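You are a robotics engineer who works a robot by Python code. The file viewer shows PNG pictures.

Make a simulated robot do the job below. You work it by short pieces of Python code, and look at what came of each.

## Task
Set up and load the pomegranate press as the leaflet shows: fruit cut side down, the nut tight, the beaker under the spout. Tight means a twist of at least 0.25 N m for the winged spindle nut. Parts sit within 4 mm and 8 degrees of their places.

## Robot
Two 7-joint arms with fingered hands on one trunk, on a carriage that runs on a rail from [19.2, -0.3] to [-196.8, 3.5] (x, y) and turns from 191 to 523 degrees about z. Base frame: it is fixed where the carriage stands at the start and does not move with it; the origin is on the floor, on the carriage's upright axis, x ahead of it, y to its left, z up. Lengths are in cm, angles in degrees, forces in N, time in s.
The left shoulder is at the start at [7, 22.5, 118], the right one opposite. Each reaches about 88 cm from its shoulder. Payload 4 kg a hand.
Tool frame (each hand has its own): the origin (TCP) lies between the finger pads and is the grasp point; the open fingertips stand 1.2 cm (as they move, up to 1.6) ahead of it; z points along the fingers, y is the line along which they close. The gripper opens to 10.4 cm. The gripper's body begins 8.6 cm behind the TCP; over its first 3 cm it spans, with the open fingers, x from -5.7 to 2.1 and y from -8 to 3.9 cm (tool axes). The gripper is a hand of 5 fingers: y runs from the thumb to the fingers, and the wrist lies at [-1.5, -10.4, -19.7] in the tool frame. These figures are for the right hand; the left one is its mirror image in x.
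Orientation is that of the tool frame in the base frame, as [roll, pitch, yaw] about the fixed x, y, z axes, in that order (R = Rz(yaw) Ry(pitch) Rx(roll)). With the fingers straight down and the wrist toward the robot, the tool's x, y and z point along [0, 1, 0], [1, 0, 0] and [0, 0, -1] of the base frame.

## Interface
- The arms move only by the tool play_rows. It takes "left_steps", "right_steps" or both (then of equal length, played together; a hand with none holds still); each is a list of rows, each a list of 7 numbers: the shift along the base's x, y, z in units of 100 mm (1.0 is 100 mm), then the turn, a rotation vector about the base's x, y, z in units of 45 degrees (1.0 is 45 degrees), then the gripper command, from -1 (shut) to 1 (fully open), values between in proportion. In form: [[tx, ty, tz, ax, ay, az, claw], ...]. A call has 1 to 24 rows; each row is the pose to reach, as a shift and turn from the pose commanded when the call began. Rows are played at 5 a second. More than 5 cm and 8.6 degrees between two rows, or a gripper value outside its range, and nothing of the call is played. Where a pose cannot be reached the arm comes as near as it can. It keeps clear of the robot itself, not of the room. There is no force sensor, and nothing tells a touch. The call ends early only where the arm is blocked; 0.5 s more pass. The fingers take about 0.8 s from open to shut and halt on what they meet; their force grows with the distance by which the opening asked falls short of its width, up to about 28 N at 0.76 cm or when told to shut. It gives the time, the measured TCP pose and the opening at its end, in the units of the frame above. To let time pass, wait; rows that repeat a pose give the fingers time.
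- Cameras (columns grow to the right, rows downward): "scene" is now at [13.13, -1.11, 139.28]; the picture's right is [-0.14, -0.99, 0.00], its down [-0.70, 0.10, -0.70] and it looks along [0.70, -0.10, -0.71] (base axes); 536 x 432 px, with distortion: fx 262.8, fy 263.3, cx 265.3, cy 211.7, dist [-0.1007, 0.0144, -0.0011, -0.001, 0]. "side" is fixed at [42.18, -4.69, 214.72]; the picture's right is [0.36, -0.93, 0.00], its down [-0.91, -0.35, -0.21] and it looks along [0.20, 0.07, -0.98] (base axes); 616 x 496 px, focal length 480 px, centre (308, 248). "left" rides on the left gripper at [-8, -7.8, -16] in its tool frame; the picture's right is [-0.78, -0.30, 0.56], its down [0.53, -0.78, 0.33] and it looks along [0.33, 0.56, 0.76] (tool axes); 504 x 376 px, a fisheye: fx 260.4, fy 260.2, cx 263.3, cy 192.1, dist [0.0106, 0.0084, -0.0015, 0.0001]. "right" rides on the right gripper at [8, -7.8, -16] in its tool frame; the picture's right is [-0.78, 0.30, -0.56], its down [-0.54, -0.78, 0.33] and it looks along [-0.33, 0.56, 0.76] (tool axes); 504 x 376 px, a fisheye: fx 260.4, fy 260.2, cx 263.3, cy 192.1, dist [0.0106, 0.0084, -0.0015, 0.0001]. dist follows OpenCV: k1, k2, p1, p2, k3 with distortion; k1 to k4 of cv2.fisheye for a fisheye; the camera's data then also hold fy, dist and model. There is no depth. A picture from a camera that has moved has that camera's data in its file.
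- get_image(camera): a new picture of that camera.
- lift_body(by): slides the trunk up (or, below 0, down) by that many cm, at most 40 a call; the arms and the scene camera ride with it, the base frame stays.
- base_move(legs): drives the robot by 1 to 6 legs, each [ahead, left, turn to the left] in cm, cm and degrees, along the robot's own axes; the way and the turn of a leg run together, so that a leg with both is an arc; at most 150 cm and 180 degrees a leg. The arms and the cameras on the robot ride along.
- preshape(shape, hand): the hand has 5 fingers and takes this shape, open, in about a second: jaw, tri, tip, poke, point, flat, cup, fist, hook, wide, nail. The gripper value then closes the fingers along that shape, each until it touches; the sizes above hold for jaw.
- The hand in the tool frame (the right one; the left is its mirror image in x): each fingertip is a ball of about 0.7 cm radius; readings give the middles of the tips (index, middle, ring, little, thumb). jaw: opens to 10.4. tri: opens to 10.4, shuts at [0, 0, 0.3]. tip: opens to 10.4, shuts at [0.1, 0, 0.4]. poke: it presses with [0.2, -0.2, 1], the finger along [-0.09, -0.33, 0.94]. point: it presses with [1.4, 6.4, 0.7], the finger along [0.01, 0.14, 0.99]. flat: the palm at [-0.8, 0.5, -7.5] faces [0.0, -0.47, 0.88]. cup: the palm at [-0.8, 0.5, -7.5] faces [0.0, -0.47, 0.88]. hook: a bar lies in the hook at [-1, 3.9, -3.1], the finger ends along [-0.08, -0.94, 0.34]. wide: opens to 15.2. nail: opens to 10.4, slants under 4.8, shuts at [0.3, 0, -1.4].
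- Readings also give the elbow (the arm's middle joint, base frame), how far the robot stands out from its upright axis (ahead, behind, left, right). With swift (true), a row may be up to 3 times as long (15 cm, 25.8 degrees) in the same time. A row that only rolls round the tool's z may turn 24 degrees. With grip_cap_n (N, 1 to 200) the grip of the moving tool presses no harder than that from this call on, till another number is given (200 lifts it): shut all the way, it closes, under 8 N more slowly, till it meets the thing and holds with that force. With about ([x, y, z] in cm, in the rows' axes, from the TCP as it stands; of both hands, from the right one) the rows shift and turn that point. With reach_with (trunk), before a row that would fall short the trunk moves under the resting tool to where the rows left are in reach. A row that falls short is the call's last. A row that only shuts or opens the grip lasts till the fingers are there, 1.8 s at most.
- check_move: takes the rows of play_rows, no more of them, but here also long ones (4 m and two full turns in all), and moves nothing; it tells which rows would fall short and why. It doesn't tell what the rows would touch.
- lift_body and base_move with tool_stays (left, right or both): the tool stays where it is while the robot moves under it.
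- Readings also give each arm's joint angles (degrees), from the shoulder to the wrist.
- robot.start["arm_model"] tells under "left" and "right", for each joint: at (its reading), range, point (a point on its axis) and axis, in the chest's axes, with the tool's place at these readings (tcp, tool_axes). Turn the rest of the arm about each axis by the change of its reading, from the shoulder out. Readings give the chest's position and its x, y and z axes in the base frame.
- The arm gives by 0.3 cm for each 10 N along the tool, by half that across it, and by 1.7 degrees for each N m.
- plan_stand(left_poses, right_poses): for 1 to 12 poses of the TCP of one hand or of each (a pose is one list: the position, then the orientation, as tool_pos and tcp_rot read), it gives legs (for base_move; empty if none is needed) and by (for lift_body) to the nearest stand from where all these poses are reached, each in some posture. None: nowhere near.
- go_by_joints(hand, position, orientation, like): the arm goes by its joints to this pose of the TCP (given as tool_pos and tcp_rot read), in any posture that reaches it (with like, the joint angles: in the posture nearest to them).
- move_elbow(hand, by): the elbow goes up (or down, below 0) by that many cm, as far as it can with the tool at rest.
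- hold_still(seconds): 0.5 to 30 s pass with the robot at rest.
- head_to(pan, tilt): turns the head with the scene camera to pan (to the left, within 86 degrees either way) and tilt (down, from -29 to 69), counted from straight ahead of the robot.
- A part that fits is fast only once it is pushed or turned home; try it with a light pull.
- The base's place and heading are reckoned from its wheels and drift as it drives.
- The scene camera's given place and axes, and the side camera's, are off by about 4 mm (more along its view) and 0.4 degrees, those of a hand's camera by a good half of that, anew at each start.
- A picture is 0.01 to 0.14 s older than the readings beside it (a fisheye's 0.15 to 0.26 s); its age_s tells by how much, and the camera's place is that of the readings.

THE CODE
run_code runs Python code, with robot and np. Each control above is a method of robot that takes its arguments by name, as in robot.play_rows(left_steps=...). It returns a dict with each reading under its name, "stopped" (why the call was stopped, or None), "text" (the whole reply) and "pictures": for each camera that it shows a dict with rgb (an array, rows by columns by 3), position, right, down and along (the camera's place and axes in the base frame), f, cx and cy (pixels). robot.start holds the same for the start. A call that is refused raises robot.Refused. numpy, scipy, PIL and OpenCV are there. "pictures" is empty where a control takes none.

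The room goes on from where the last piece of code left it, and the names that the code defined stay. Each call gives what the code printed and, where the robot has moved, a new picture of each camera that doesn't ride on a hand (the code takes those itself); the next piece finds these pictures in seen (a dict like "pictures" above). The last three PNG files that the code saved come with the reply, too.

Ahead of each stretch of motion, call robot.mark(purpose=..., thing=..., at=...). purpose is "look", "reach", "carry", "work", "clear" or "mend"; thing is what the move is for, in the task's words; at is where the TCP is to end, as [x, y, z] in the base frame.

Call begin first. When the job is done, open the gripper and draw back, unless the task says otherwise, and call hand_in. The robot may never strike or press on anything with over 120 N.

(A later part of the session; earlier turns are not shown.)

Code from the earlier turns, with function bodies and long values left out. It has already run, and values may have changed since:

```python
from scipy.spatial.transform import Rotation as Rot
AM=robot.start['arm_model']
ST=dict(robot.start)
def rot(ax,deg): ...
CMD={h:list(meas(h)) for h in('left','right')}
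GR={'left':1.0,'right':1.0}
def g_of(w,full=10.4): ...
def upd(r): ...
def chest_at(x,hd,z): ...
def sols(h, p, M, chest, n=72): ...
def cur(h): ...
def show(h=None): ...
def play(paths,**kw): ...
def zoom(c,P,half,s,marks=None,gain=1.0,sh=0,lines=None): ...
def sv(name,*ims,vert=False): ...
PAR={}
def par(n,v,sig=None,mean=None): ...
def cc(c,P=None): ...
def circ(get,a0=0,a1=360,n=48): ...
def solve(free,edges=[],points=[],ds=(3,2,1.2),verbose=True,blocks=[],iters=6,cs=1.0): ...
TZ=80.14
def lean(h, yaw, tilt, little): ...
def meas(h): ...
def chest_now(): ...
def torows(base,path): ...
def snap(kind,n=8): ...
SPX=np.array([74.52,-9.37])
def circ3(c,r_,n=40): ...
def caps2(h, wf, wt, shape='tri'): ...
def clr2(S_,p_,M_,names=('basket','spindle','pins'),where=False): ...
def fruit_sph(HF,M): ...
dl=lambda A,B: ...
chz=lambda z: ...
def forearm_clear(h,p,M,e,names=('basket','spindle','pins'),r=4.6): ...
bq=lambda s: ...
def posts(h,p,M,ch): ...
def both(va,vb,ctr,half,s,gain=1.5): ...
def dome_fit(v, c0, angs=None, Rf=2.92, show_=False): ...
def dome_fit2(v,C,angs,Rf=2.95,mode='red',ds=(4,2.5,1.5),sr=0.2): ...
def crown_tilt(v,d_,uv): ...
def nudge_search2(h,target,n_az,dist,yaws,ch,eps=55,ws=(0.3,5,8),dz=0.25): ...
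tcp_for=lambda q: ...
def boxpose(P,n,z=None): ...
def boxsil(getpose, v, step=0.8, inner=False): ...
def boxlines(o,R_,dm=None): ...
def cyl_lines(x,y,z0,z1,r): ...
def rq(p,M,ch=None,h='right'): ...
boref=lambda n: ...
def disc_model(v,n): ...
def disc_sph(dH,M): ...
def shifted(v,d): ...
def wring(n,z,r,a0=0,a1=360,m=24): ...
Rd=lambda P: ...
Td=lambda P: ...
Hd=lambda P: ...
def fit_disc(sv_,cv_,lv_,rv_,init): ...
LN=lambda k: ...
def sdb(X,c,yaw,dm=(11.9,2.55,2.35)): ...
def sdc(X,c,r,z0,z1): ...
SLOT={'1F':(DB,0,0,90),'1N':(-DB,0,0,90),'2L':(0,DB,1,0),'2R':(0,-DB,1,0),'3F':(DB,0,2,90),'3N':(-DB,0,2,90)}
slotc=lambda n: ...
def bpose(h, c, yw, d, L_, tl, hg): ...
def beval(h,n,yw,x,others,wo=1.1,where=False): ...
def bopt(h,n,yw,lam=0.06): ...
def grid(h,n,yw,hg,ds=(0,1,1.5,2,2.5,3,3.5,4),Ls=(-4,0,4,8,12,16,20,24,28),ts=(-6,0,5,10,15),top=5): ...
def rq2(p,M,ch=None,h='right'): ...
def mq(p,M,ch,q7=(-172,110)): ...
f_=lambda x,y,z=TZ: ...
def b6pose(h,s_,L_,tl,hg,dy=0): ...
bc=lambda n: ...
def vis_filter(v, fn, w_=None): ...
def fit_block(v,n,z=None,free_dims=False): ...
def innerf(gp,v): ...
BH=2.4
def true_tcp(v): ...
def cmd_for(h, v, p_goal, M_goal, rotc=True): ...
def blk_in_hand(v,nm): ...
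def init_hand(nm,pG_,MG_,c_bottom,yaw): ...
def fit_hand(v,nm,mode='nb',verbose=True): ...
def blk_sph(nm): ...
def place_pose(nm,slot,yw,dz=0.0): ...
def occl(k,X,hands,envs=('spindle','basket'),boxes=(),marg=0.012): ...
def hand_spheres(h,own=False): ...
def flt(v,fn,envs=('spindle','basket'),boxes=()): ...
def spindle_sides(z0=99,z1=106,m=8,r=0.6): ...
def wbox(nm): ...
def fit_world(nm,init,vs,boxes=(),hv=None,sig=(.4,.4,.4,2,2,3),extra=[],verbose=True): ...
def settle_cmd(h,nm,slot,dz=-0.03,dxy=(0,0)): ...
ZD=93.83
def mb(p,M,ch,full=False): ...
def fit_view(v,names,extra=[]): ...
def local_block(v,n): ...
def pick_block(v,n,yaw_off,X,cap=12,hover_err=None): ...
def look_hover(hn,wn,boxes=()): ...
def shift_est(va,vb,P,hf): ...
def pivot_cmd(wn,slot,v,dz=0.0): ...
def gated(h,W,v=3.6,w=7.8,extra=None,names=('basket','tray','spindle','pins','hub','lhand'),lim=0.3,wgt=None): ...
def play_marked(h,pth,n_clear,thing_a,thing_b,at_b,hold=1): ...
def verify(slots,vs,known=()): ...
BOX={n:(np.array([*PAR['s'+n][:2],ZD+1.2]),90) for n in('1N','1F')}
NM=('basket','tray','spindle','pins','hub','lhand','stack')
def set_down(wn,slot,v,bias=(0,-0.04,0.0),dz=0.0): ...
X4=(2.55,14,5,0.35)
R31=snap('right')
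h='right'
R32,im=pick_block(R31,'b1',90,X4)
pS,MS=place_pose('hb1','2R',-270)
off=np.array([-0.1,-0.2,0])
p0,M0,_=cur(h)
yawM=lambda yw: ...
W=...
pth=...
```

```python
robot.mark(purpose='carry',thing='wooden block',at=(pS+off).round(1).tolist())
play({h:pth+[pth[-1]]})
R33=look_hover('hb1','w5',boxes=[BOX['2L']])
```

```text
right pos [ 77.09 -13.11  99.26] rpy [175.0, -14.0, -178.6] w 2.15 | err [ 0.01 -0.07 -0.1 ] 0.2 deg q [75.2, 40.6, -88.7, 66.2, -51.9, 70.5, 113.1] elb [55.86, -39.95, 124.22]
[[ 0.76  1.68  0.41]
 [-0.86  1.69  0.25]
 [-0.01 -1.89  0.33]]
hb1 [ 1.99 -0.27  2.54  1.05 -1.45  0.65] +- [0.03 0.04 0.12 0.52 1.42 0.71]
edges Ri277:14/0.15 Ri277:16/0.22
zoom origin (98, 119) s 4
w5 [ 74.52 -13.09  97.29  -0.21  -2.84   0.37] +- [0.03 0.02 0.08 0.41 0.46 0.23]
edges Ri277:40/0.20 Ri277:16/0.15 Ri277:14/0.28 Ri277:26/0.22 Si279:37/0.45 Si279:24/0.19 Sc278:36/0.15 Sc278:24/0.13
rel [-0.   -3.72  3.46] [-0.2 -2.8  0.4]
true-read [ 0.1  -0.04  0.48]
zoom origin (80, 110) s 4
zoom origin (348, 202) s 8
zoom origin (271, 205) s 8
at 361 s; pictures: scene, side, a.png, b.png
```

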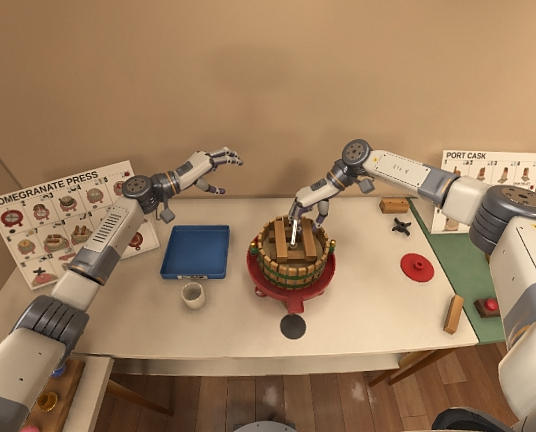

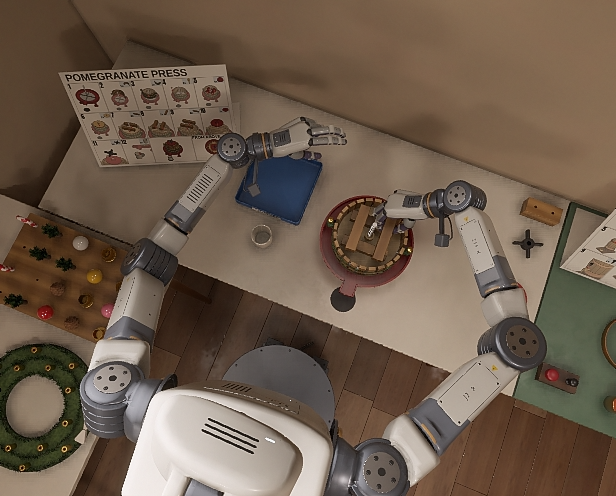

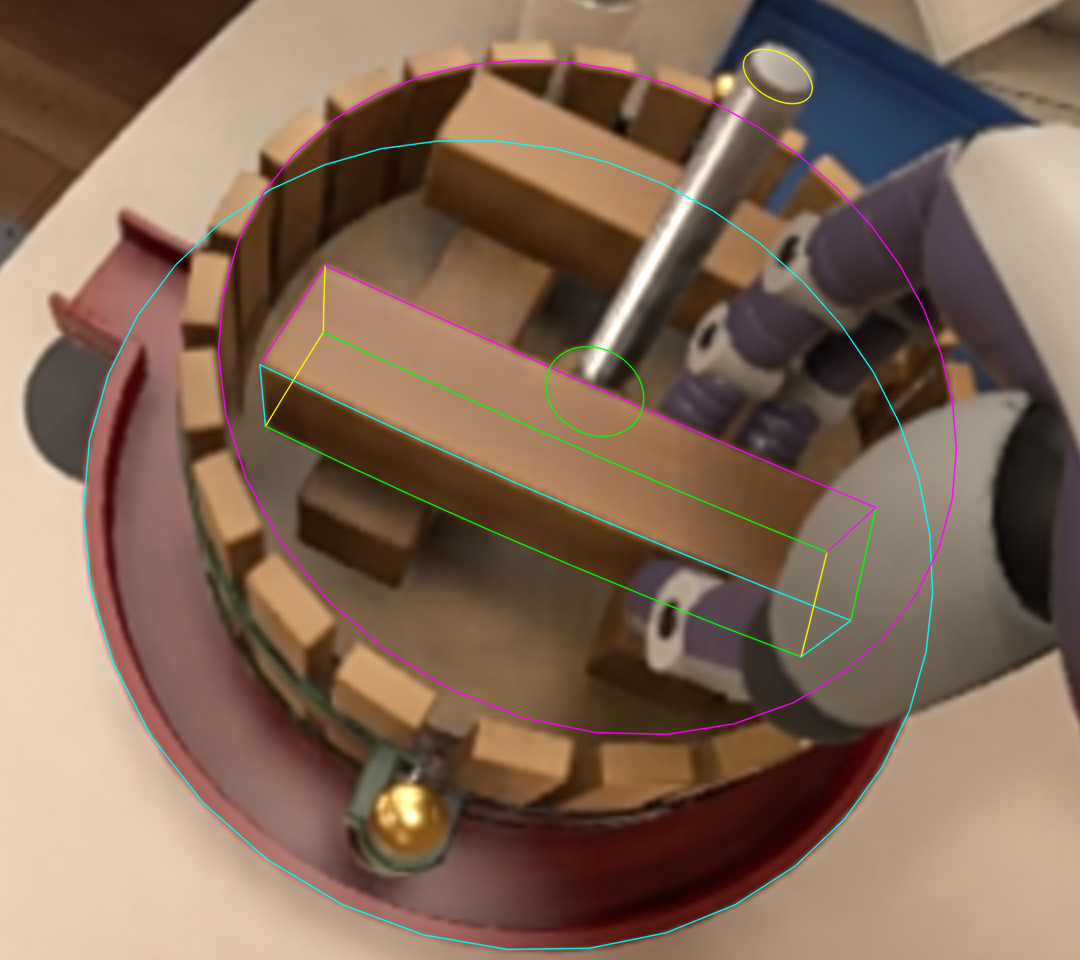

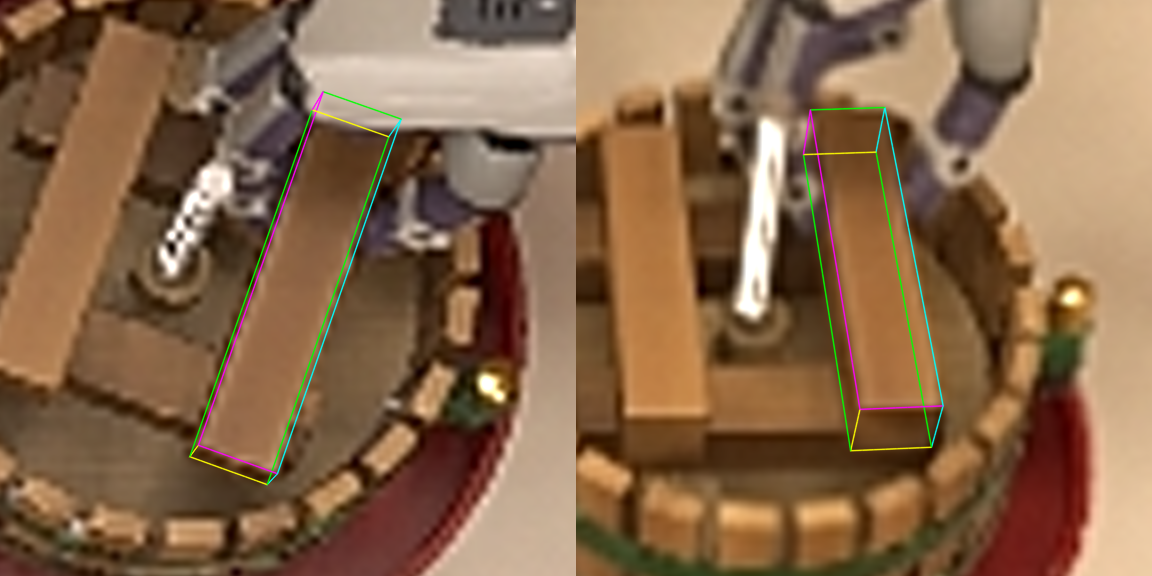

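```python
print(pivot_cmd('w5','2R',R33,0.15))
p1,M1=set_down('w5','2R',R33,bias=(-0.04,0.0,0),dz=0.15)
print(np.array(ST['right_fingertips']).round(2)[[0,1,4]])
BOX['2R']=(slotc('2R'),0)
R34=snap('right'); s_=snap('side'); c_=snap('scene')
fit_world('s2R',[*slotc('2R')[:2],ZD+BH,0,0,0],[R34,s_,c_],boxes=[BOX['2L']],sig=(.4,.4,.08,.5,.5,3))
o,R_=wbox('s2R')(PAR)
sv('a.png',zoom(cc(R34),(215,230),(135,120),4,gain=1.3,lines=boxlines(o,R_)+boxlines(*wbox('s2L')(PAR))+[circ3([*SPX,106.33],0.6)]))
```

```text
(array([ 0.11,  0.14, -1.04]), np.float64(0.371103262776179))
right pos [ 77.18 -12.93  98.59] rpy [175.0, -13.9, -179.2] w 2.16 | err [ 0.03 -0.03  0.27] 0.2 deg q [74.5, 40.0, -88.7, 65.5, -52.0, 69.6, 112.9] elb [55.98, -39.68, 123.77]
right pos [ 77.35 -12.98  98.36] rpy [175.0, -14.0, -179.3] w 3.12 | err [ 0.2  -0.08  0.04] 0.2 deg q [74.4, 39.8, -88.7, 65.2, -52.0, 69.6, 112.7] elb [55.91, -39.32, 123.51]
[[ 0.91  2.13  0.41]
 [-0.8   2.29  0.41]
 [-0.05 -2.34  0.26]]
s2R [ 74.55 -12.81  96.41  -0.57  -0.15   0.05] +- [0.03 0.02 0.06 0.31 0.34 0.21]
edges Ri280:42/0.19 Ri280:18/0.19 Ri280:14/0.20 Ri280:26/0.31 Si281:41/0.31 Si281:24/0.17 Sc282:35/0.22 Sc282:24/0.13
rel [ 0.03 -3.44  2.58] [-0.6 -0.1  0.1]
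zoom origin (80, 110) s 4
at 363 s; pictures: scene, side, a.png
```

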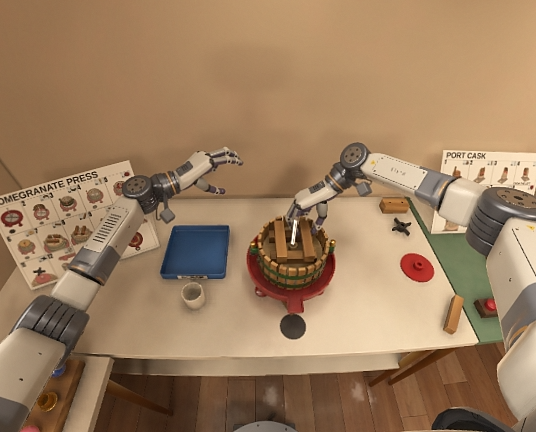

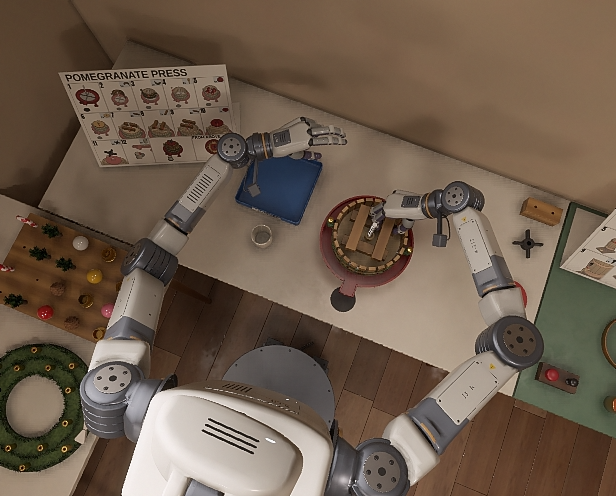

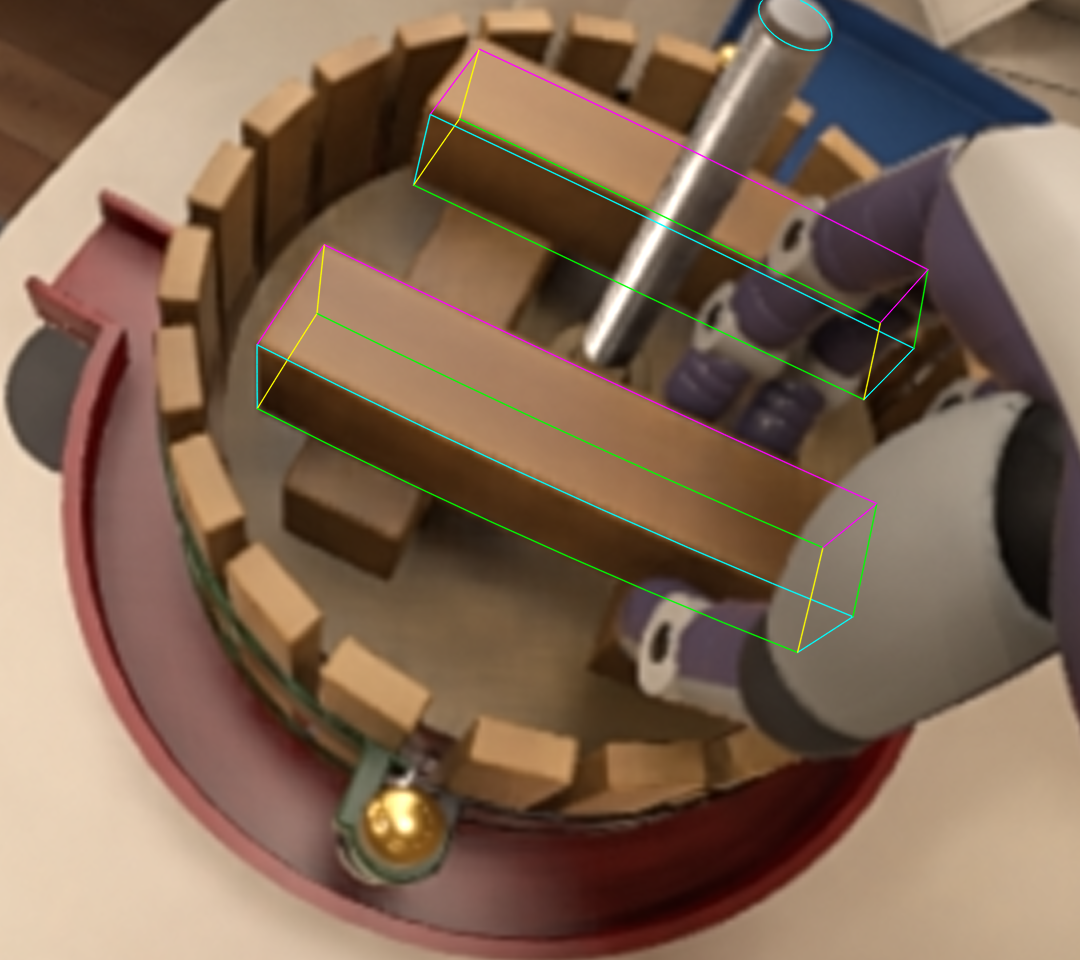

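```python
o,R_=boxpose(PAR,'b6')
sv('a.png',zoom(cc(R31),[62,-9,80.5],(100,70),5,gain=1.5))
sv('b.png',zoom(cc(R32),[62,-9,80.5],(100,70),5,gain=1.5))
sv('c.png',zoom(cc(c_),[60,-9,80.5],(40,30),9,gain=1.5),zoom(cc(s_),[60,-9,80.5],(30,30),9,gain=1.5))
print([k for k in PAR if 'mat' in k], [PAR[k] for k in PAR if 'mat' in k])
```

```text
zoom origin (6, 61) s 5
zoom origin (6, 36) s 5
zoom origin (252, 290) s 9
zoom origin (314, 264) s 9
['mat'] [array([58.72, -9.07,  3.54])]
at 363 s; pictures: a.png, b.png, c.png
```

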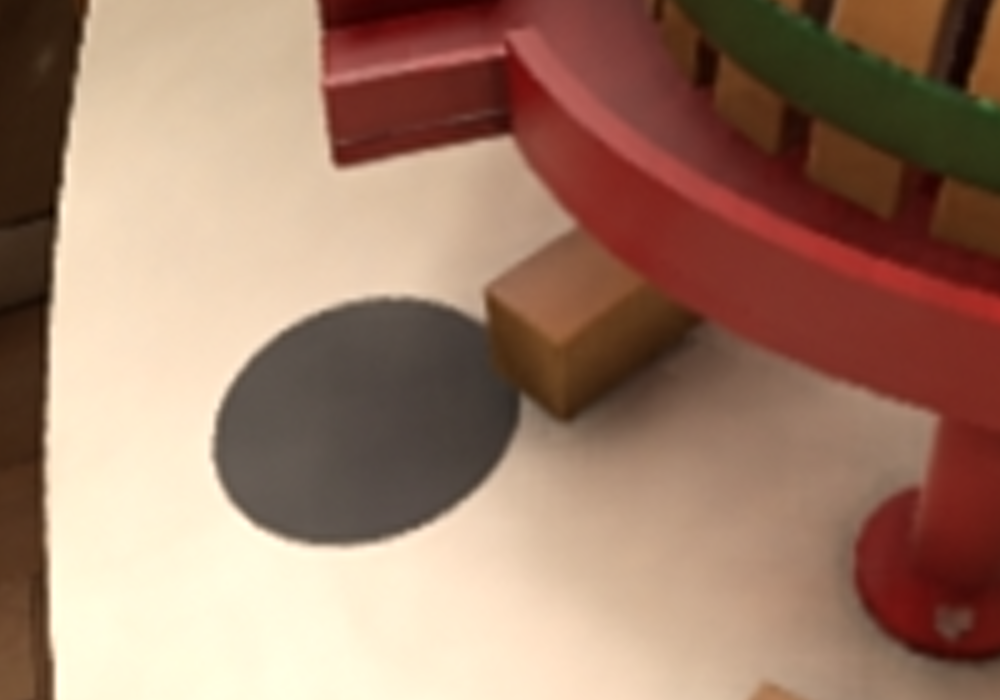

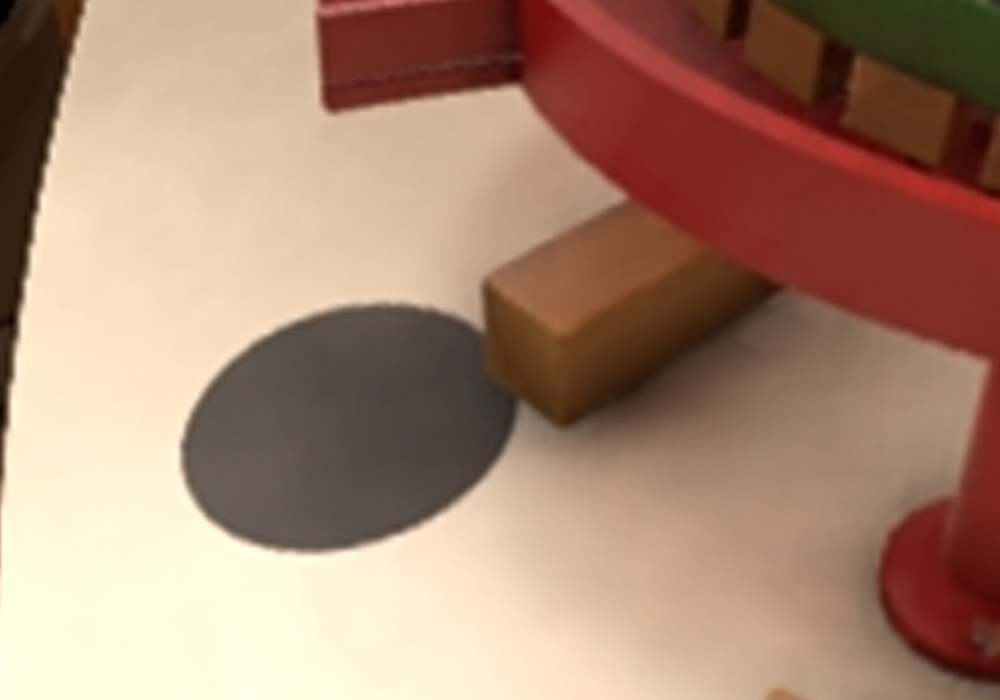

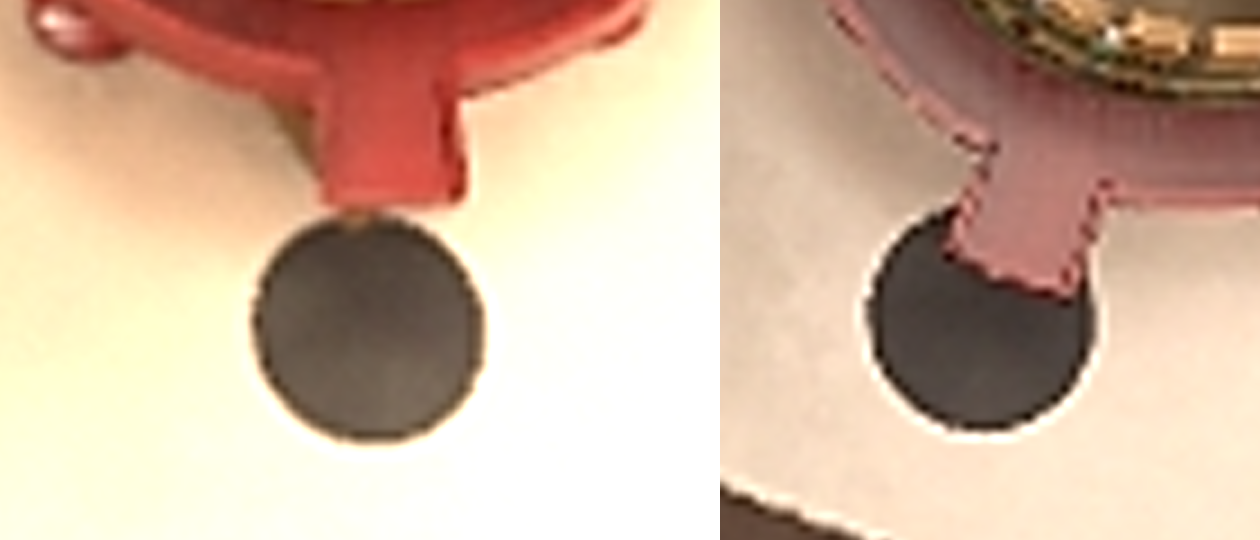

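```python
ch=chest_now(); print(ch[0].round(1))
u6=np.array([np.cos(np.radians(27.5)),np.sin(np.radians(27.5)),0]); e6=np.array([*PAR['b6'][:2],TZ])-5.92*u6; print(e6)
res=[]
for shp in('tip','tri'):
  So=caps2('right',4.0,4.0,shp)
  for base,Ls in((-62.5,range(35,70,5)),(-242.5,range(-85,-45,5))):
    for dy in(-15,0,15):
      for L_ in Ls:
        for tl in(-15,0,15):
          for hg in(1.5,1.9):
            M=lean('right',base+dy,tl,L_); p=e6+1.0*u6+[0,0,hg]-M@np.array([0.3,0,0.35])
            c=clr2(So,p,M,('table','tray','spout','legs')); res.append((min(c.values()),shp,base,dy,L_,tl,hg,c,p,M))
res.sort(key=lambda r:-r[0])
for base in(-62.5,-242.5):
    for r in [r for r in res if r[2]==base][:8]: print(r[:8], mq(r[8],r[9],ch), mb(r[8],r[9],ch))
```

```text
[ 18.4  -0.5 130.9]
[62.45 -9.98 80.14]
(0.69, 'tip', -62.5, 0, 50, 0, 1.9, {'table': 0.69, 'tray': 1.34, 'spout': 0.71, 'legs': 2.18}) -1 -1
(0.58, 'tip', -62.5, -15, 50, 0, 1.9, {'table': 0.69, 'tray': 1.97, 'spout': 0.58, 'legs': 2.67}) 7 -1
(0.42, 'tip', -62.5, 15, 50, 0, 1.9, {'table': 0.69, 'tray': 0.61, 'spout': 0.42, 'legs': 1.46}) -1 -1
(0.33, 'tip', -62.5, 0, 45, 0, 1.5, {'table': 0.66, 'tray': 1.08, 'spout': 0.33, 'legs': 2.11}) -1 -1
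(0.32, 'tip', -62.5, 0, 50, 15, 1.9, {'table': 0.32, 'tray': 0.93, 'spout': 0.49, 'legs': 2.88}) -1 -1
(0.32, 'tip', -62.5, 15, 50, 15, 1.9, {'table': 0.32, 'tray': 0.4, 'spout': 1.11, 'legs': 2.23}) -1 -1
(0.32, 'tri', -62.5, 0, 50, 15, 1.9, {'table': 0.32, 'tray': 0.81, 'spout': 0.49, 'legs': 1.97}) -1 -1
(0.31, 'tri', -62.5, 15, 50, 15, 1.9, {'table': 0.32, 'tray': 0.31, 'spout': 1.11, 'legs': 0.64}) -1 -1
(0.38, 'tip', -242.5, -15, -85, 0, 1.5, {'table': 0.38, 'tray': 2.33, 'spout': 0.43, 'legs': 2.54}) -1 49
(0.29, 'tri', -242.5, -15, -85, 0, 1.5, {'table': 0.29, 'tray': 2.33, 'spout': 0.43, 'legs': 2.54}) -1 49
(0.04, 'tip', -242.5, -15, -85, 0, 1.9, {'table': 0.78, 'tray': 2.18, 'spout': 0.04, 'legs': 2.68}) -1 49
(0.04, 'tri', -242.5, -15, -85, 0, 1.9, {'table': 0.69, 'tray': 2.18, 'spout': 0.04, 'legs': 2.68}) -1 49
(-0.01, 'tip', -242.5, -15, -85, -15, 1.9, {'table': -0.01, 'tray': 2.5, 'spout': 0.36, 'legs': 3.18}) -1 46
(-0.05, 'tip', -242.5, -15, -80, 0, 1.5, {'table': 0.78, 'tray': 1.79, 'spout': -0.05, 'legs': 2.55}) -1 50
(-0.05, 'tri', -242.5, -15, -80, 0, 1.5, {'table': 0.29, 'tray': 1.79, 'spout': -0.05, 'legs': 2.55}) -1 50
(-0.07, 'tip', -242.5, -15, -85, 15, 1.9, {'table': -0.07, 'tray': 2.06, 'spout': 0.06, 'legs': 2.45}) -1 41
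at 363 s; pictures: none, as the robot has not moved
```

```python
TF=np.array([0.0,10.5,-2.4]); print(AM['right']['range'])
q0=e6+1.2*u6+[0,0,2.4+0.7]
def fpose(q,yw,tl,L_=0,h='right'):
    M=lean(h,yw,tl,L_); return np.array(q)-M@TF,M
def allf(h,p,M,ch):
    sg=-1 if h=='left' else 1
    s=[x for x in sols(h,p,M,ch,36) if x[1][2]<-20 and x[1][0]<140 and x[2][2]>100 and (x[2][1]-ch[0][1])*sg<-20 and -140<x[1][4]*sg<40 and x[1][5]*sg>-60]
    return bq(s)
for z in(131,124):
  chz=chest_at(18.4,5.7,z)
  for yw in(-10,0,10,20,30,45,60,75):
    print(z,yw,[allf('right',*fpose(q,yw,10),chz) for q in(q0,q0+[-7,-6,0])])
```

```text
[[-66.0, 170.0], [-23.0, 147.0], [-147.0, 147.0], [2.0, 144.0], [-164.0, 164.0], [-115.0, 115.0], [-172.0, 172.0]]
131 -10 [(23, [-29, 0, -26, 114, -48, -53, 53], [12, -23, 101]), (22, [-37, 21, -33, 121, -50, -58, 72], [11, -35, 104])]
131 0 [(27, [-24, 18, -33, 117, -37, -55, 56], [17, -33, 101]), (21, [-31, 38, -42, 123, -44, -58, 79], [17, -43, 106])]
131 10 [(25, [-9, 40, -53, 118, -30, -58, 72], [27, -43, 104]), (20, [-19, 53, -56, 123, -42, -56, 88], [24, -49, 110])]
131 20 [(25, [24, 54, -91, 118, -28, -57, 93], [39, -47, 111]), (21, [26, 63, -107, 123, -43, -59, 108], [37, -51, 116])]
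131 30 [(27, [39, 58, -107, 117, -30, -47, 98], [42, -48, 115]), (23, [26, 69, -104, 121, -48, -45, 106], [36, -52, 118])]
131 45 [(31, [44, 63, -107, 112, -34, -25, 93], [42, -50, 118]), (28, [31, 74, -103, 116, -59, -24, 110], [36, -53, 121])]
131 60 [(39, [-12, 46, -22, 105, -109, 36, 131], [27, -46, 107]), (35, [9, 75, -71, 109, 1, 3, 40], [33, -54, 120])]
131 75 [(49, [40, 62, -89, 95, -52, 20, 93], [42, -50, 118]), (43, [25, 73, -79, 101, -38, 20, 72], [36, -53, 120])]
124 -10 [None, None]
124 0 [None, (7, [-44, 26, -25, 136, -37, -54, 54], [9, -38, 100])]
124 10 [None, (7, [-33, 51, -38, 137, -34, -56, 72], [19, -49, 105])]
124 20 [(12, [13, 58, -73, 131, -19, -60, 77], [35, -49, 105]), (7, [4, 71, -79, 136, -37, -56, 93], [32, -53, 111])]
124 30 [(14, [65, 60, -130, 130, -24, -54, 102], [47, -49, 115]), (10, [33, 77, -107, 134, -41, -46, 98], [35, -54, 116])]
124 45 [(19, [55, 70, -112, 124, -18, -27, 81], [41, -52, 116]), (15, [41, 83, -109, 128, -45, -23, 97], [34, -55, 119])]
124 60 [(27, [62, 71, -114, 116, 12, -7, 45], [42, -52, 117]), (23, [62, 84, -122, 121, -94, -4, 142], [35, -55, 121])]
124 75 [(37, [46, 70, -89, 106, -65, 22, 111], [41, -52, 115]), (31, [19, 81, -68, 112, -51, 22, 90], [34, -55, 118])]
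at 363 s; pictures: none, as the robot has not moved
```

```python
def fam(p,M,ch,sgn,h='right'):
    s=[x for x in sols(h,p,M,ch,72) if x[1][2]<-30 and x[1][0]<140 and x[2][2]>104 and x[2][1]<ch[0][1]-14 and x[1][5]*sgn>0 and x[1][6]>-60]
    return bq(s)
for z in(131,127,124):
  chz=chest_at(18.4,5.7,z); print('trunk',z)
  for nm_,c_,yw,X in[('b6',np.array([58.5,-16,TZ+1.2]),-30,X4),('3N',slotc('3N'),0,X4),('3F',slotc('3F'),0,X4),('b5',bc('b5'),50.3,X4),('plate',np.array([75.4,-52,82]),0,(0,10,0,0)),('plate',np.array([75.4,-52,82]),-30,(0,10,0,0)),('nut',np.array([91.9,-52.7,82]),-30,(0,0,0,0)),('top',np.array([*SPX,108]),0,(0,0,0,0)),('top',np.array([*SPX,108]),-40,(0,0,0,0))]:
    p,M=bpose('right',c_,yw,*X); print(' ',nm_,yw,fam(p,M,chz,-1),'|',fam(p,M,chz,1),'| fwd',mq(p,M,chz))
```

```text
trunk 131
  b6 -30 (21, [56, 49, -123, 122, -7, -86, 149], [49, -44, 117]) | (1, [15, 53, -75, 122, 163, 80, -58], [36, -47, 110]) | fwd -1
  3N 0 (18, [98, 53, -125, 125, 26, -53, 111], [52, -46, 133]) | (7, [108, 48, -138, 125, -157, 50, -58], [53, -44, 137]) | fwd 11
  3F 0 (32, [85, 52, -107, 111, 35, -50, 94], [52, -45, 128]) | (2, [113, 38, -145, 111, -152, 37, -55], [55, -39, 140]) | fwd 18
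  b5 50.3 None | (23, [49, 63, -122, 25, 13, 78, 63], [43, -50, 119]) | fwd 23
  plate 0 (58, [18, 64, -37, 60, 101, -30, -23], [37, -51, 116]) | (41, [59, 69, -106, 60, -21, 16, 127], [42, -52, 123]) | fwd -1
  plate -30 (69, [37, 72, -75, 74, 40, -22, 78], [39, -53, 121]) | (2, [79, 68, -134, 74, -162, 14, -58], [44, -51, 127]) | fwd 26
  nut -30 None | None | fwd -1
  top 0 (27, [109, 40, -119, 116, 57, -66, 93], [56, -40, 139]) | None | fwd 27
  top -40 (26, [111, 26, -120, 108, 71, -86, 128], [58, -32, 141]) | (26, [111, 26, -120, 108, -109, 86, -52], [58, -32, 141]) | fwd 24
trunk 127
  b6 -30 (14, [67, 48, -131, 129, -2, -89, 152], [51, -44, 116]) | None | fwd -1
  3N 0 (16, [105, 54, -126, 128, 33, -54, 108], [51, -46, 131]) | (3, [119, 45, -144, 128, -151, 47, -57], [52, -43, 138]) | fwd 16
  3F 0 (30, [97, 52, -115, 114, 41, -49, 95], [52, -45, 129]) | None | fwd 25
  b5 50.3 None | (37, [51, 73, -105, 40, -7, 73, 71], [39, -53, 119]) | fwd 37
  plate 0 (64, [18, 69, -38, 67, 99, -31, -16], [36, -53, 115]) | (31, [69, 74, -112, 67, -34, 16, 141], [41, -53, 122]) | fwd -1
  plate -30 (63, [39, 76, -72, 80, 44, -26, 74], [38, -54, 120]) | None | fwd 29
  nut -30 (18, [71, 38, -124, 21, 112, -25, 26], [55, -39, 117]) | None | fwd 18
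  top 0 (27, [115, 40, -118, 117, 63, -67, 90], [55, -40, 138]) | None | fwd 27
  top -40 (27, [116, 26, -119, 108, 76, -88, 125], [57, -33, 140]) | (27, [116, 26, -119, 108, -104, 88, -55], [57, -33, 140]) | fwd 23
trunk 124
  b6 -30 (9, [72, 49, -133, 134, 1, -91, 151], [52, -44, 115]) | None | fwd -1
  3N 0 (14, [111, 55, -126, 129, 39, -54, 106], [50, -47, 130]) | None | fwd 14
  3F 0 (29, [102, 52, -115, 115, 46, -51, 93], [52, -45, 128]) | None | fwd 29
  b5 50.3 None | (43, [51, 78, -97, 46, -14, 72, 75], [37, -54, 118]) | fwd 39
  plate 0 (68, [15, 72, -32, 72, 96, -34, -12], [35, -53, 113]) | (22, [79, 77, -119, 72, -43, 17, 150], [40, -54, 121]) | fwd -1
  plate -30 (59, [40, 79, -71, 84, 48, -29, 71], [37, -54, 118]) | None | fwd 31
  nut -30 (29, [74, 44, -114, 32, 91, -29, 37], [54, -42, 116]) | None | fwd 29
  top 0 (27, [119, 40, -117, 116, 68, -68, 87], [54, -40, 136]) | None | fwd 27
  top -40 (26, [119, 27, -118, 107, 79, -89, 123], [57, -33, 138]) | (26, [119, 27, -118, 107, -101, 89, -57], [57, -33, 138]) | fwd 23
at 363 s; pictures: none, as the robot has not moved
```

```python
p0,M0,g0=cur(h)
PP=np.array([55.,-29,87.5]); MP=lean(h,45,10,0)
W=[(p0+[0.1,-0.1,3.6],M0,g0,2.0),(np.array([76.0,-17.5,104.5]),lean(h,86,5,12),g0),(np.array([66,-27,100.]),lean(h,66,8,6),g0),(PP,MP,g_of(5))]
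pth=gated(h,W,4.0,7.5,None,NM+('table','spout'))
for w_ in W: print(fam(w_[0],w_[1],ch,1),fam(w_[0],w_[1],ch,-1))
print(robot.check_move(right_steps=[[float(x) for x in q] for q in torows(CMD[h],pth)])['text'][:700])
```

```text
12 rows {'basket': 1.2, 'spindle': 0.79, 'hub': 2.6, 'stack': 0.41}
(45, [85, 41, -101, 68, -42, 67, 112], [56, -40, 128]) (36, [67, 40, -69, 68, 115, -79, -60], [55, -40, 121])
(48, [86, 51, -99, 77, -46, 66, 115], [53, -45, 129]) (41, [72, 50, -76, 77, 121, -74, -59], [52, -45, 124])
(37, [69, 82, -90, 107, -56, 42, 122], [37, -55, 128]) (37, [69, 82, -90, 107, 124, -42, -58], [37, -55, 128])
None None
every row is in reach
right fingertips at the last pose, as now bent (base frame): [[56.0, -26.6, 87.5], [57.3, -27.8, 87.5], [55.7, -31.7, 93.0], [56.4, -32.7, 93.6], [53.5, -30.4, 86.8]]
at 363 s; pictures: scene, side
```

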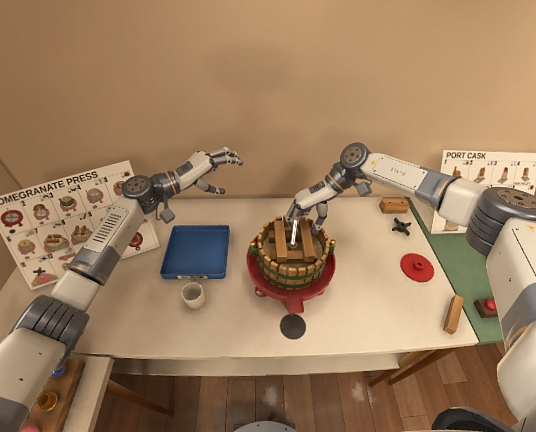

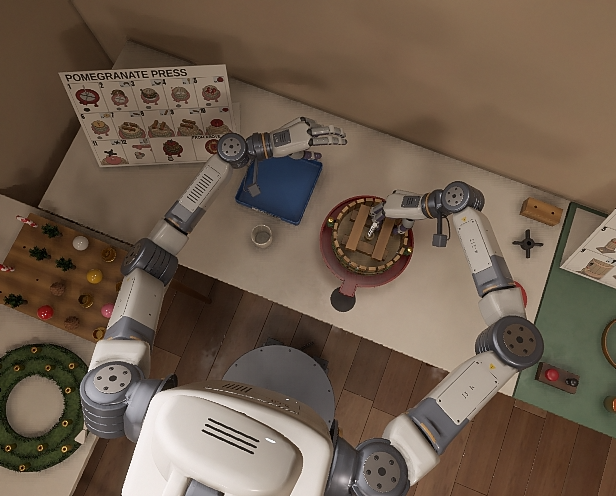

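```python
for pp,yw in[(PP,45),(PP+[0,0,-3],45),(fpose(q0,40,10)[0],40)]:
    s=sols(h,pp,lean(h,yw,10,0),ch,36); print(pp.round(1),len(s))
    for x in s:
        if x[1][6]>-60 and x[2][1]<-30 and x[1][2]<0: print('   ',int(x[0]),x[1].round().astype(int),x[2].round())
```

```text
[ 55.  -29.   87.5] 39
    1 [-64 109  -5 120 103  26 -34] [ 42. -53. 134.]
    1 [-64 109  -5 120 -77 -26 146] [ 42. -53. 134.]
    3 [-63 101  -1 120 104  17 -40] [ 38. -55. 132.]
    3 [-63 101  -1 120 -76 -17 140] [ 38. -55. 132.]
    15 [-50  84  -3 120   6  -3  48] [ 30. -56. 127.]
[ 55.  -29.   84.5] 43
    25 [  60   85 -121  116  103   11  -45] [ 35. -55. 128.]
    25 [  60   85 -121  116  -77  -11  135] [ 35. -55. 128.]
    28 [-19  83 -37 116 -53  -3 106] [ 31. -56. 125.]
    15 [ -37   75  -13  116 -109    6  157] [ 27. -55. 122.]
    28 [-37  75 -13 116  71  -6 -23] [ 27. -55. 122.]
    24 [ -41   67   -4  116 -102   15  144] [ 23. -54. 120.]
    24 [-41  67  -4 116  78 -15 -36] [ 23. -54. 120.]
[ 55.9 -15.8  79.1] 29
    6 [  67   53 -140  114  -40  -43  117] [ 50. -46. 121.]
    21 [  57   58 -126  114  -37  -37  107] [ 46. -48. 119.]
    29 [  42   62 -107  114  -32  -33   94] [ 42. -50. 117.]
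    29 [ 25  63 -86 114 -24 -28  79] [ 38. -51. 115.]
    29 [  8  61 -65 114 -13 -26  61] [ 34. -50. 113.]
    29 [ -5  56 -48 114   0 -25  41] [ 30. -49. 111.]
    29 [-14  50 -35 114  13 -26  21] [ 26. -48. 108.]
    29 [-20  43 -25 114  24 -29   3] [ 23. -45. 106.]
    4 [ -24   35  -17  114 -148   33  168] [ 20. -42. 105.]
    29 [-24  35 -17 114  32 -33 -12] [ 20. -42. 105.]
    16 [ -26   27  -10  114 -143   38  156] [ 18. -39. 103.]
    29 [-26  27 -10 114  37 -38 -24] [ 18. -39. 103.]
    24 [ -27   19   -4  114 -140   43  145] [ 16. -35. 101.]
    29 [-27  19  -4 114  40 -43 -35] [ 16. -35. 101.]
at 363 s; pictures: none, as the robot has not moved
```

```python
PP=np.array([57.,-28.0,83.0]); MP=lean(h,58,4,0)
W=[(p0+[0.1,-0.1,3.6],M0,g0,2.0),(np.array([76.5,-17.5,103.8]),lean(h,88,5,12),g0),(np.array([72,-27,97.5]),lean(h,78,5,8),g0),(np.array([63,-29.5,88.]),lean(h,66,4,3),g0),(PP,MP,g_of(6),3.0)]
pth=gated(h,W,4.0,7.5,None,NM+('table','spout','legs'))
for w_ in W:
    s=[x for x in sols(h,w_[0],w_[1],ch,36) if x[1][6]>20 and x[2][1]<-30 and -130<x[1][2]<-40 and -110<x[1][4]<60]
    print(w_[0].round(1),[x[1].round().astype(int).tolist() for x in s])
print(robot.check_move(right_steps=[[float(x) for x in q] for q in torows(CMD[h],pth)])['text'][:700])
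```

```text
14 rows {'basket': 1.19, 'spindle': 0.79, 'pins': 1.6, 'hub': 2.57, 'stack': 0.41, 'table': 1.64}
[ 77.2 -13.  101.9] [[95, 38, -120, 68, -27, 63, 104], [88, 40, -108, 68, -37, 66, 109], [81, 41, -95, 68, -47, 69, 114], [74, 41, -82, 68, -56, 74, 118], [67, 40, -69, 68, -65, 79, 120], [61, 37, -56, 68, -74, 84, 122], [56, 34, -45, 68, -82, 90, 124]]
[ 76.5 -17.5 103.8] [[101, 44, -126, 73, -25, 61, 101], [94, 47, -113, 73, -35, 64, 107], [85, 49, -98, 73, -45, 68, 112], [76, 49, -84, 73, -54, 73, 117], [68, 48, -69, 73, -63, 78, 120], [60, 45, -56, 73, -71, 84, 122], [54, 41, -43, 73, -79, 90, 124]]
[ 72.  -27.   97.5] [[96, 63, -125, 85, -33, 50, 99], [82, 66, -105, 85, -44, 55, 106], [66, 66, -83, 85, -54, 60, 111], [51, 64, -62, 85, -63, 66, 115], [40, 60, -45, 85, -72, 72, 118]]
[ 63.  -29.5  88. ] [[55, 78, -94, 101, -55, 29, 109], [22, 76, -55, 101, -67, 36, 116]]
[ 57. -28.  83.] [[64, 79, -120, 110, -52, 4, 106], [22, 79, -72, 110, -82, 12, 131]]
every row is in reach
right fingertips at the last pose, as now bent (base frame): [[57.5, -25.5, 82.8], [59.1, -26.4, 82.8], [58.6, -30.0, 88.7], [59.6, -30.8, 89.3], [55.9, -29.8, 82.6]]
at 363 s; pictures: scene, side
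```

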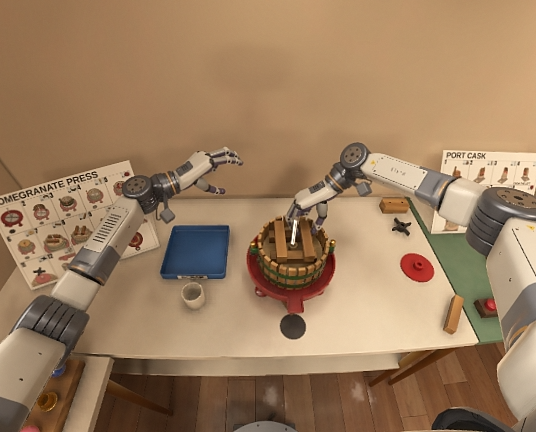

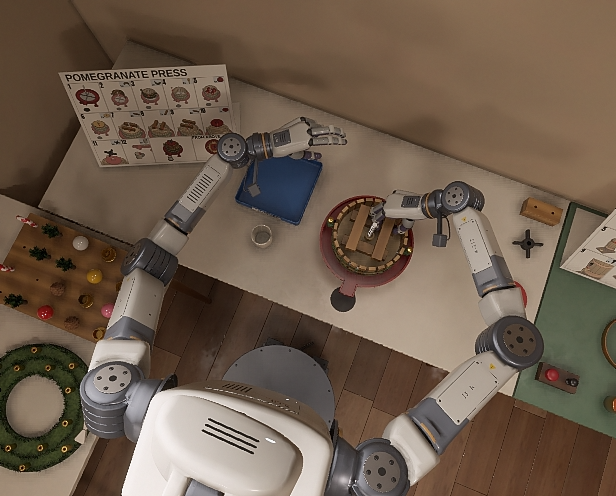

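```python
W[-2]=(W[-2][0],W[-2][1],g_of(6)); W[-1]=(PP,MP,1.0,3.0)
pth=gated(h,W,3.8,7.5,None,NM+('table','spout','legs'))
play_marked(h,pth,4,'wooden block','wooden block under the press',fpose(q0,40,10)[0],hold=0)
r_=upd(robot.preshape(shape='flat',hand='right')); GR[h]=1.0; show(h)
print(np.array(ST['right_fingertips']).round(2))
R35=snap('right'); sv('a.png',zoom(cc(R35),(252,188),(252,188),2,gain=1.2))
s_=snap('side'); c_=snap('scene'); sv('b.png',*verify(['2L','2R'],[s_,c_]))
```

```text
14 rows {'basket': 1.2, 'spindle': 0.79, 'pins': 1.6, 'hub': 2.58, 'stack': 0.41, 'table': 1.49}
right pos [ 75.9  -18.27 103.31] rpy [175.0, -11.7, 178.2] w 3.12 | err [-0.2  -0.02  0.13] 0.1 deg q [78.0, 50.8, -87.4, 75.3, -52.5, 70.4, 115.8] elb [52.69, -44.74, 126.03]
right pos [ 56.85 -27.99  83.25] rpy [175.6, 0.0, 148.0] w 9.68 | err [-0.15  0.01  0.25] 0.4 deg q [51.2, 79.8, -105.1, 109.8, -67.7, 6.0, 119.9] elb [36.85, -54.1, 125.7]
right pos [ 56.98 -28.    83.17] rpy [175.6, 0.0, 148.0] w 0.0 | err [-0.02 -0.    0.17] 0.4 deg q [51.3, 79.8, -105.0, 109.7, -67.6, 6.1, 119.9] elb [36.9, -54.32, 125.37]
[[ 1.15  9.08 -1.85]
 [-0.95 10.13 -1.42]
 [-3.29  9.33 -1.9 ]
 [-5.47  6.6  -2.75]
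 [ 4.9   5.23 -4.45]]
zoom origin (0, 0) s 2
2L rel [0.22 3.4  2.42] [-0.6 -0.3 -0. ]
2R rel [ 0.15 -3.49  2.43] [-0.7 -0.3 -0.2]
zoom origin (331, 197) s 7.5
zoom origin (254, 206) s 7.5
at 368 s; pictures: scene, side, a.png, b.png
```

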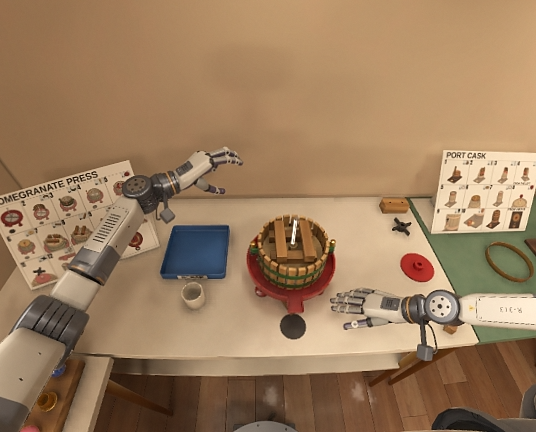

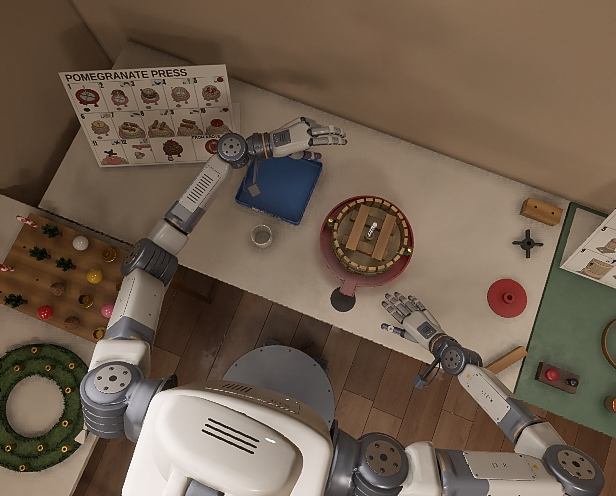

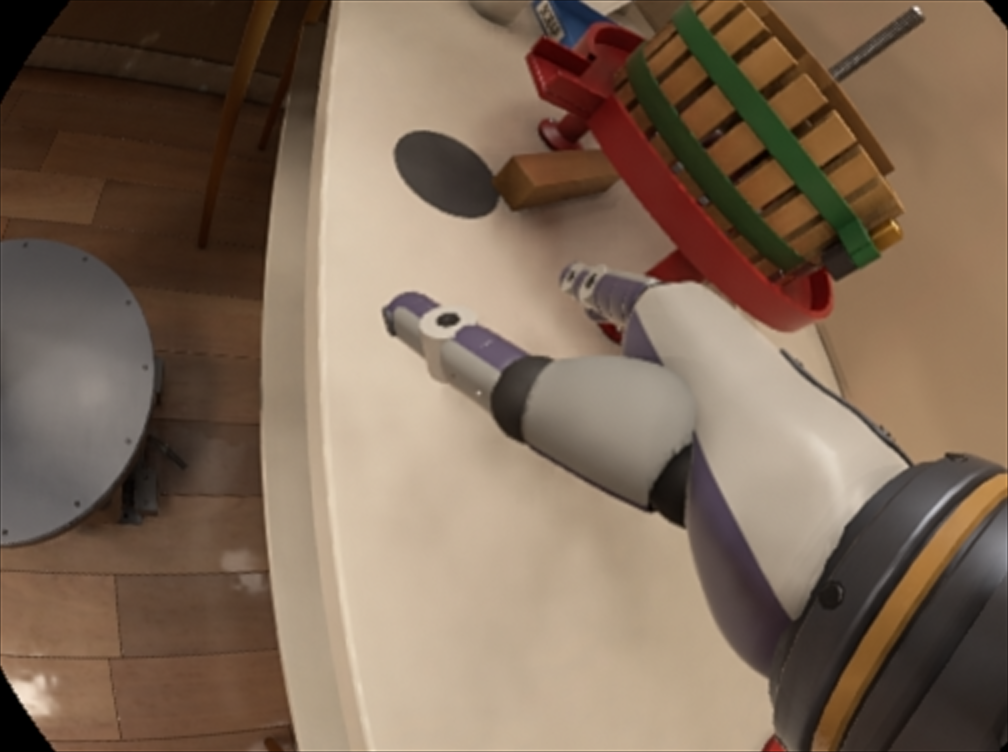

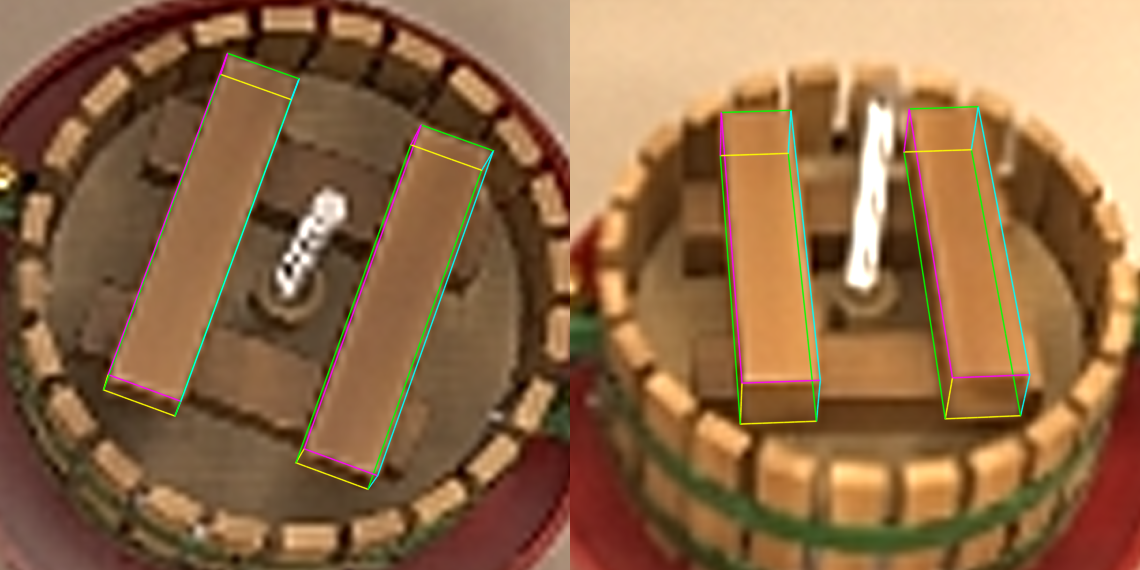

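```python
FT=np.array(ST['right_fingertips']).copy(); TF=FT[1].copy()
def flatcaps():
    S_=[]; 
    def ch_(a_,b_,r0,r1):
        a_,b_=np.array(a_,float),np.array(b_,float)
        for t in np.linspace(0,1,max(2,int(np.linalg.norm(b_-a_)/0.5)+1) if r0<1.6 else 7): S_.append([*(a_+(b_-a_)*t),r0+(r1-r0)*t])
    for m_,t_ in zip([(0.9,2.6,-7.4),(-0.95,3.0,-7.2),(-2.8,2.7,-7.5),(-4.5,1.5,-8.4)],FT[:4]):
        m_=np.array(m_); mid=(m_+t_)/2+[0,0.35,-0.45]; ch_(m_,mid,1.1,0.85); ch_(mid,t_,0.85,0.68)
    ch_((0.5,-1.6,-8.8),(3.0,1.5,-6.8),1.8,1.4); ch_((3.0,1.5,-6.8),FT[4],1.2,0.7)
    ch_((0.1,-3.3,-11.2),(0.65,2.3,-8.0),1.9,1.5); ch_((-1.7,-3.3,-11.2),(-1.7,2.3,-8.0),1.9,1.6); ch_((-3.5,-3.3,-11.2),(-4.2,0.9,-8.7),1.8,1.35)
    ch_((-1.5,-5.3,-12.9),(-1.5,-8,-16.5),3.0,3.7); ch_((-1.5,-8,-16.5),(-1.5,-10.4,-19.7),3.7,4.8); ch_((8.3,-8.4,-16.9),(8.6,-8.8,-17.4),1.8,1.8)
    return np.array(S_)
SF=flatcaps()
# refit the block in this picture, tied to the press
par('v_'+R35['name'],np.zeros(6),[.2]*3+[.2]*3); par('b6a',PAR['b6'],[.5,.5,3]); gp=lambda P:boxpose(P,'b6a')
for ds in[(5,3),(2,1.5)]:
    solve(['b6a','v_'+R35['name']],[(R35,flt(R35,boxsil(gp,R35,0.5),envs=('tray',)),'rgb'),(R35,flt(R35,innerf(gp,R35),envs=('tray',)),'rgb'),(R35,circ(lambda P:(58.72,-9.07,TZ,3.54),n=40),'rgb'),(R35,flt(R35,spindle_sides(),envs=('basket',)),'rgb')],ds=ds,verbose=ds[0]<3)
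print(PAR['v_'+R35['name']].round(2),(true_tcp(R35)[0]-meas(h)[0]).round(2))
sv('a.png',zoom(cc(R35),(270,90),(100,70),5,gain=1.4,lines=boxlines(*gp(PAR))+[circ3([58.72,-9.07,TZ],3.54),circ3([*SPX,90.24],12.6),circ3([*SPX,87.8],12.6)]))
q0=e6+2.1*u6+[0,0,2.4+0.7]
for yw in(25,30,35,40):
    for tl in(8,14,20):
        p,M=fpose(q0+[0,0,0.6],yw,tl); print(yw,tl,clr2(SF,p,M,('table','tray','spout','legs')),allf(h,p,M,ch))
```

```text
b6a [67.58 -7.01 28.76] +- [0.05 0.04 0.26]
edges Ri283:51/0.23 Ri283:28/0.30 Ri283:39/0.12 Ri283:6/0.69
[ 0.06 -0.16  0.18 -0.06  0.12 -0.25] [ 0.11  0.23 -0.06]
zoom origin (170, 20) s 5
25 8 {'table': 3.02, 'tray': 0.41, 'spout': -0.74, 'legs': 2.0} (22, [55, 51, -124, 121, -22, -60, 105], [48, -45, 117])
25 14 {'table': 3.02, 'tray': 0.93, 'spout': -0.09, 'legs': 2.03} (25, [38, 54, -108, 118, -33, -56, 102], [43, -47, 114])
25 20 {'table': 3.02, 'tray': 1.43, 'spout': 0.6, 'legs': 2.04} (30, [34, 53, -107, 114, -45, -57, 109], [42, -47, 112])
30 8 {'table': 3.02, 'tray': 0.22, 'spout': -0.48, 'legs': 1.53} (23, [44, 57, -108, 121, -22, -49, 92], [44, -48, 116])
30 14 {'table': 3.02, 'tray': 0.76, 'spout': 0.05, 'legs': 1.56} (26, [39, 57, -107, 117, -35, -49, 101], [43, -48, 115])
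30 20 {'table': 3.02, 'tray': 1.31, 'spout': 0.69, 'legs': 1.57} (30, [35, 55, -107, 113, -48, -50, 109], [42, -48, 113])
35 8 {'table': 3.02, 'tray': 0.06, 'spout': -0.31, 'legs': 1.11} (24, [45, 59, -108, 120, -22, -42, 89], [43, -49, 117])
35 14 {'table': 3.02, 'tray': 0.6, 'spout': 0.3, 'legs': 1.12} (27, [40, 59, -107, 116, -37, -42, 100], [42, -49, 116])
35 20 {'table': 3.02, 'tray': 1.15, 'spout': 0.87, 'legs': 1.13} (32, [36, 58, -106, 112, -51, -43, 111], [42, -49, 115])
40 8 {'table': 3.02, 'tray': -0.05, 'spout': -0.42, 'legs': 0.75} (25, [46, 61, -108, 118, -21, -35, 86], [43, -50, 118])
40 14 {'table': 3.02, 'tray': 0.47, 'spout': 0.21, 'legs': 0.75} (29, [42, 61, -107, 115, -39, -34, 100], [42, -50, 117])
40 20 {'table': 3.02, 'tray': 1.02, 'spout': 0.85, 'legs': 0.75} (33, [37, 60, -106, 110, -56, -36, 113], [41, -49, 116])
at 368 s; pictures: a.png
```

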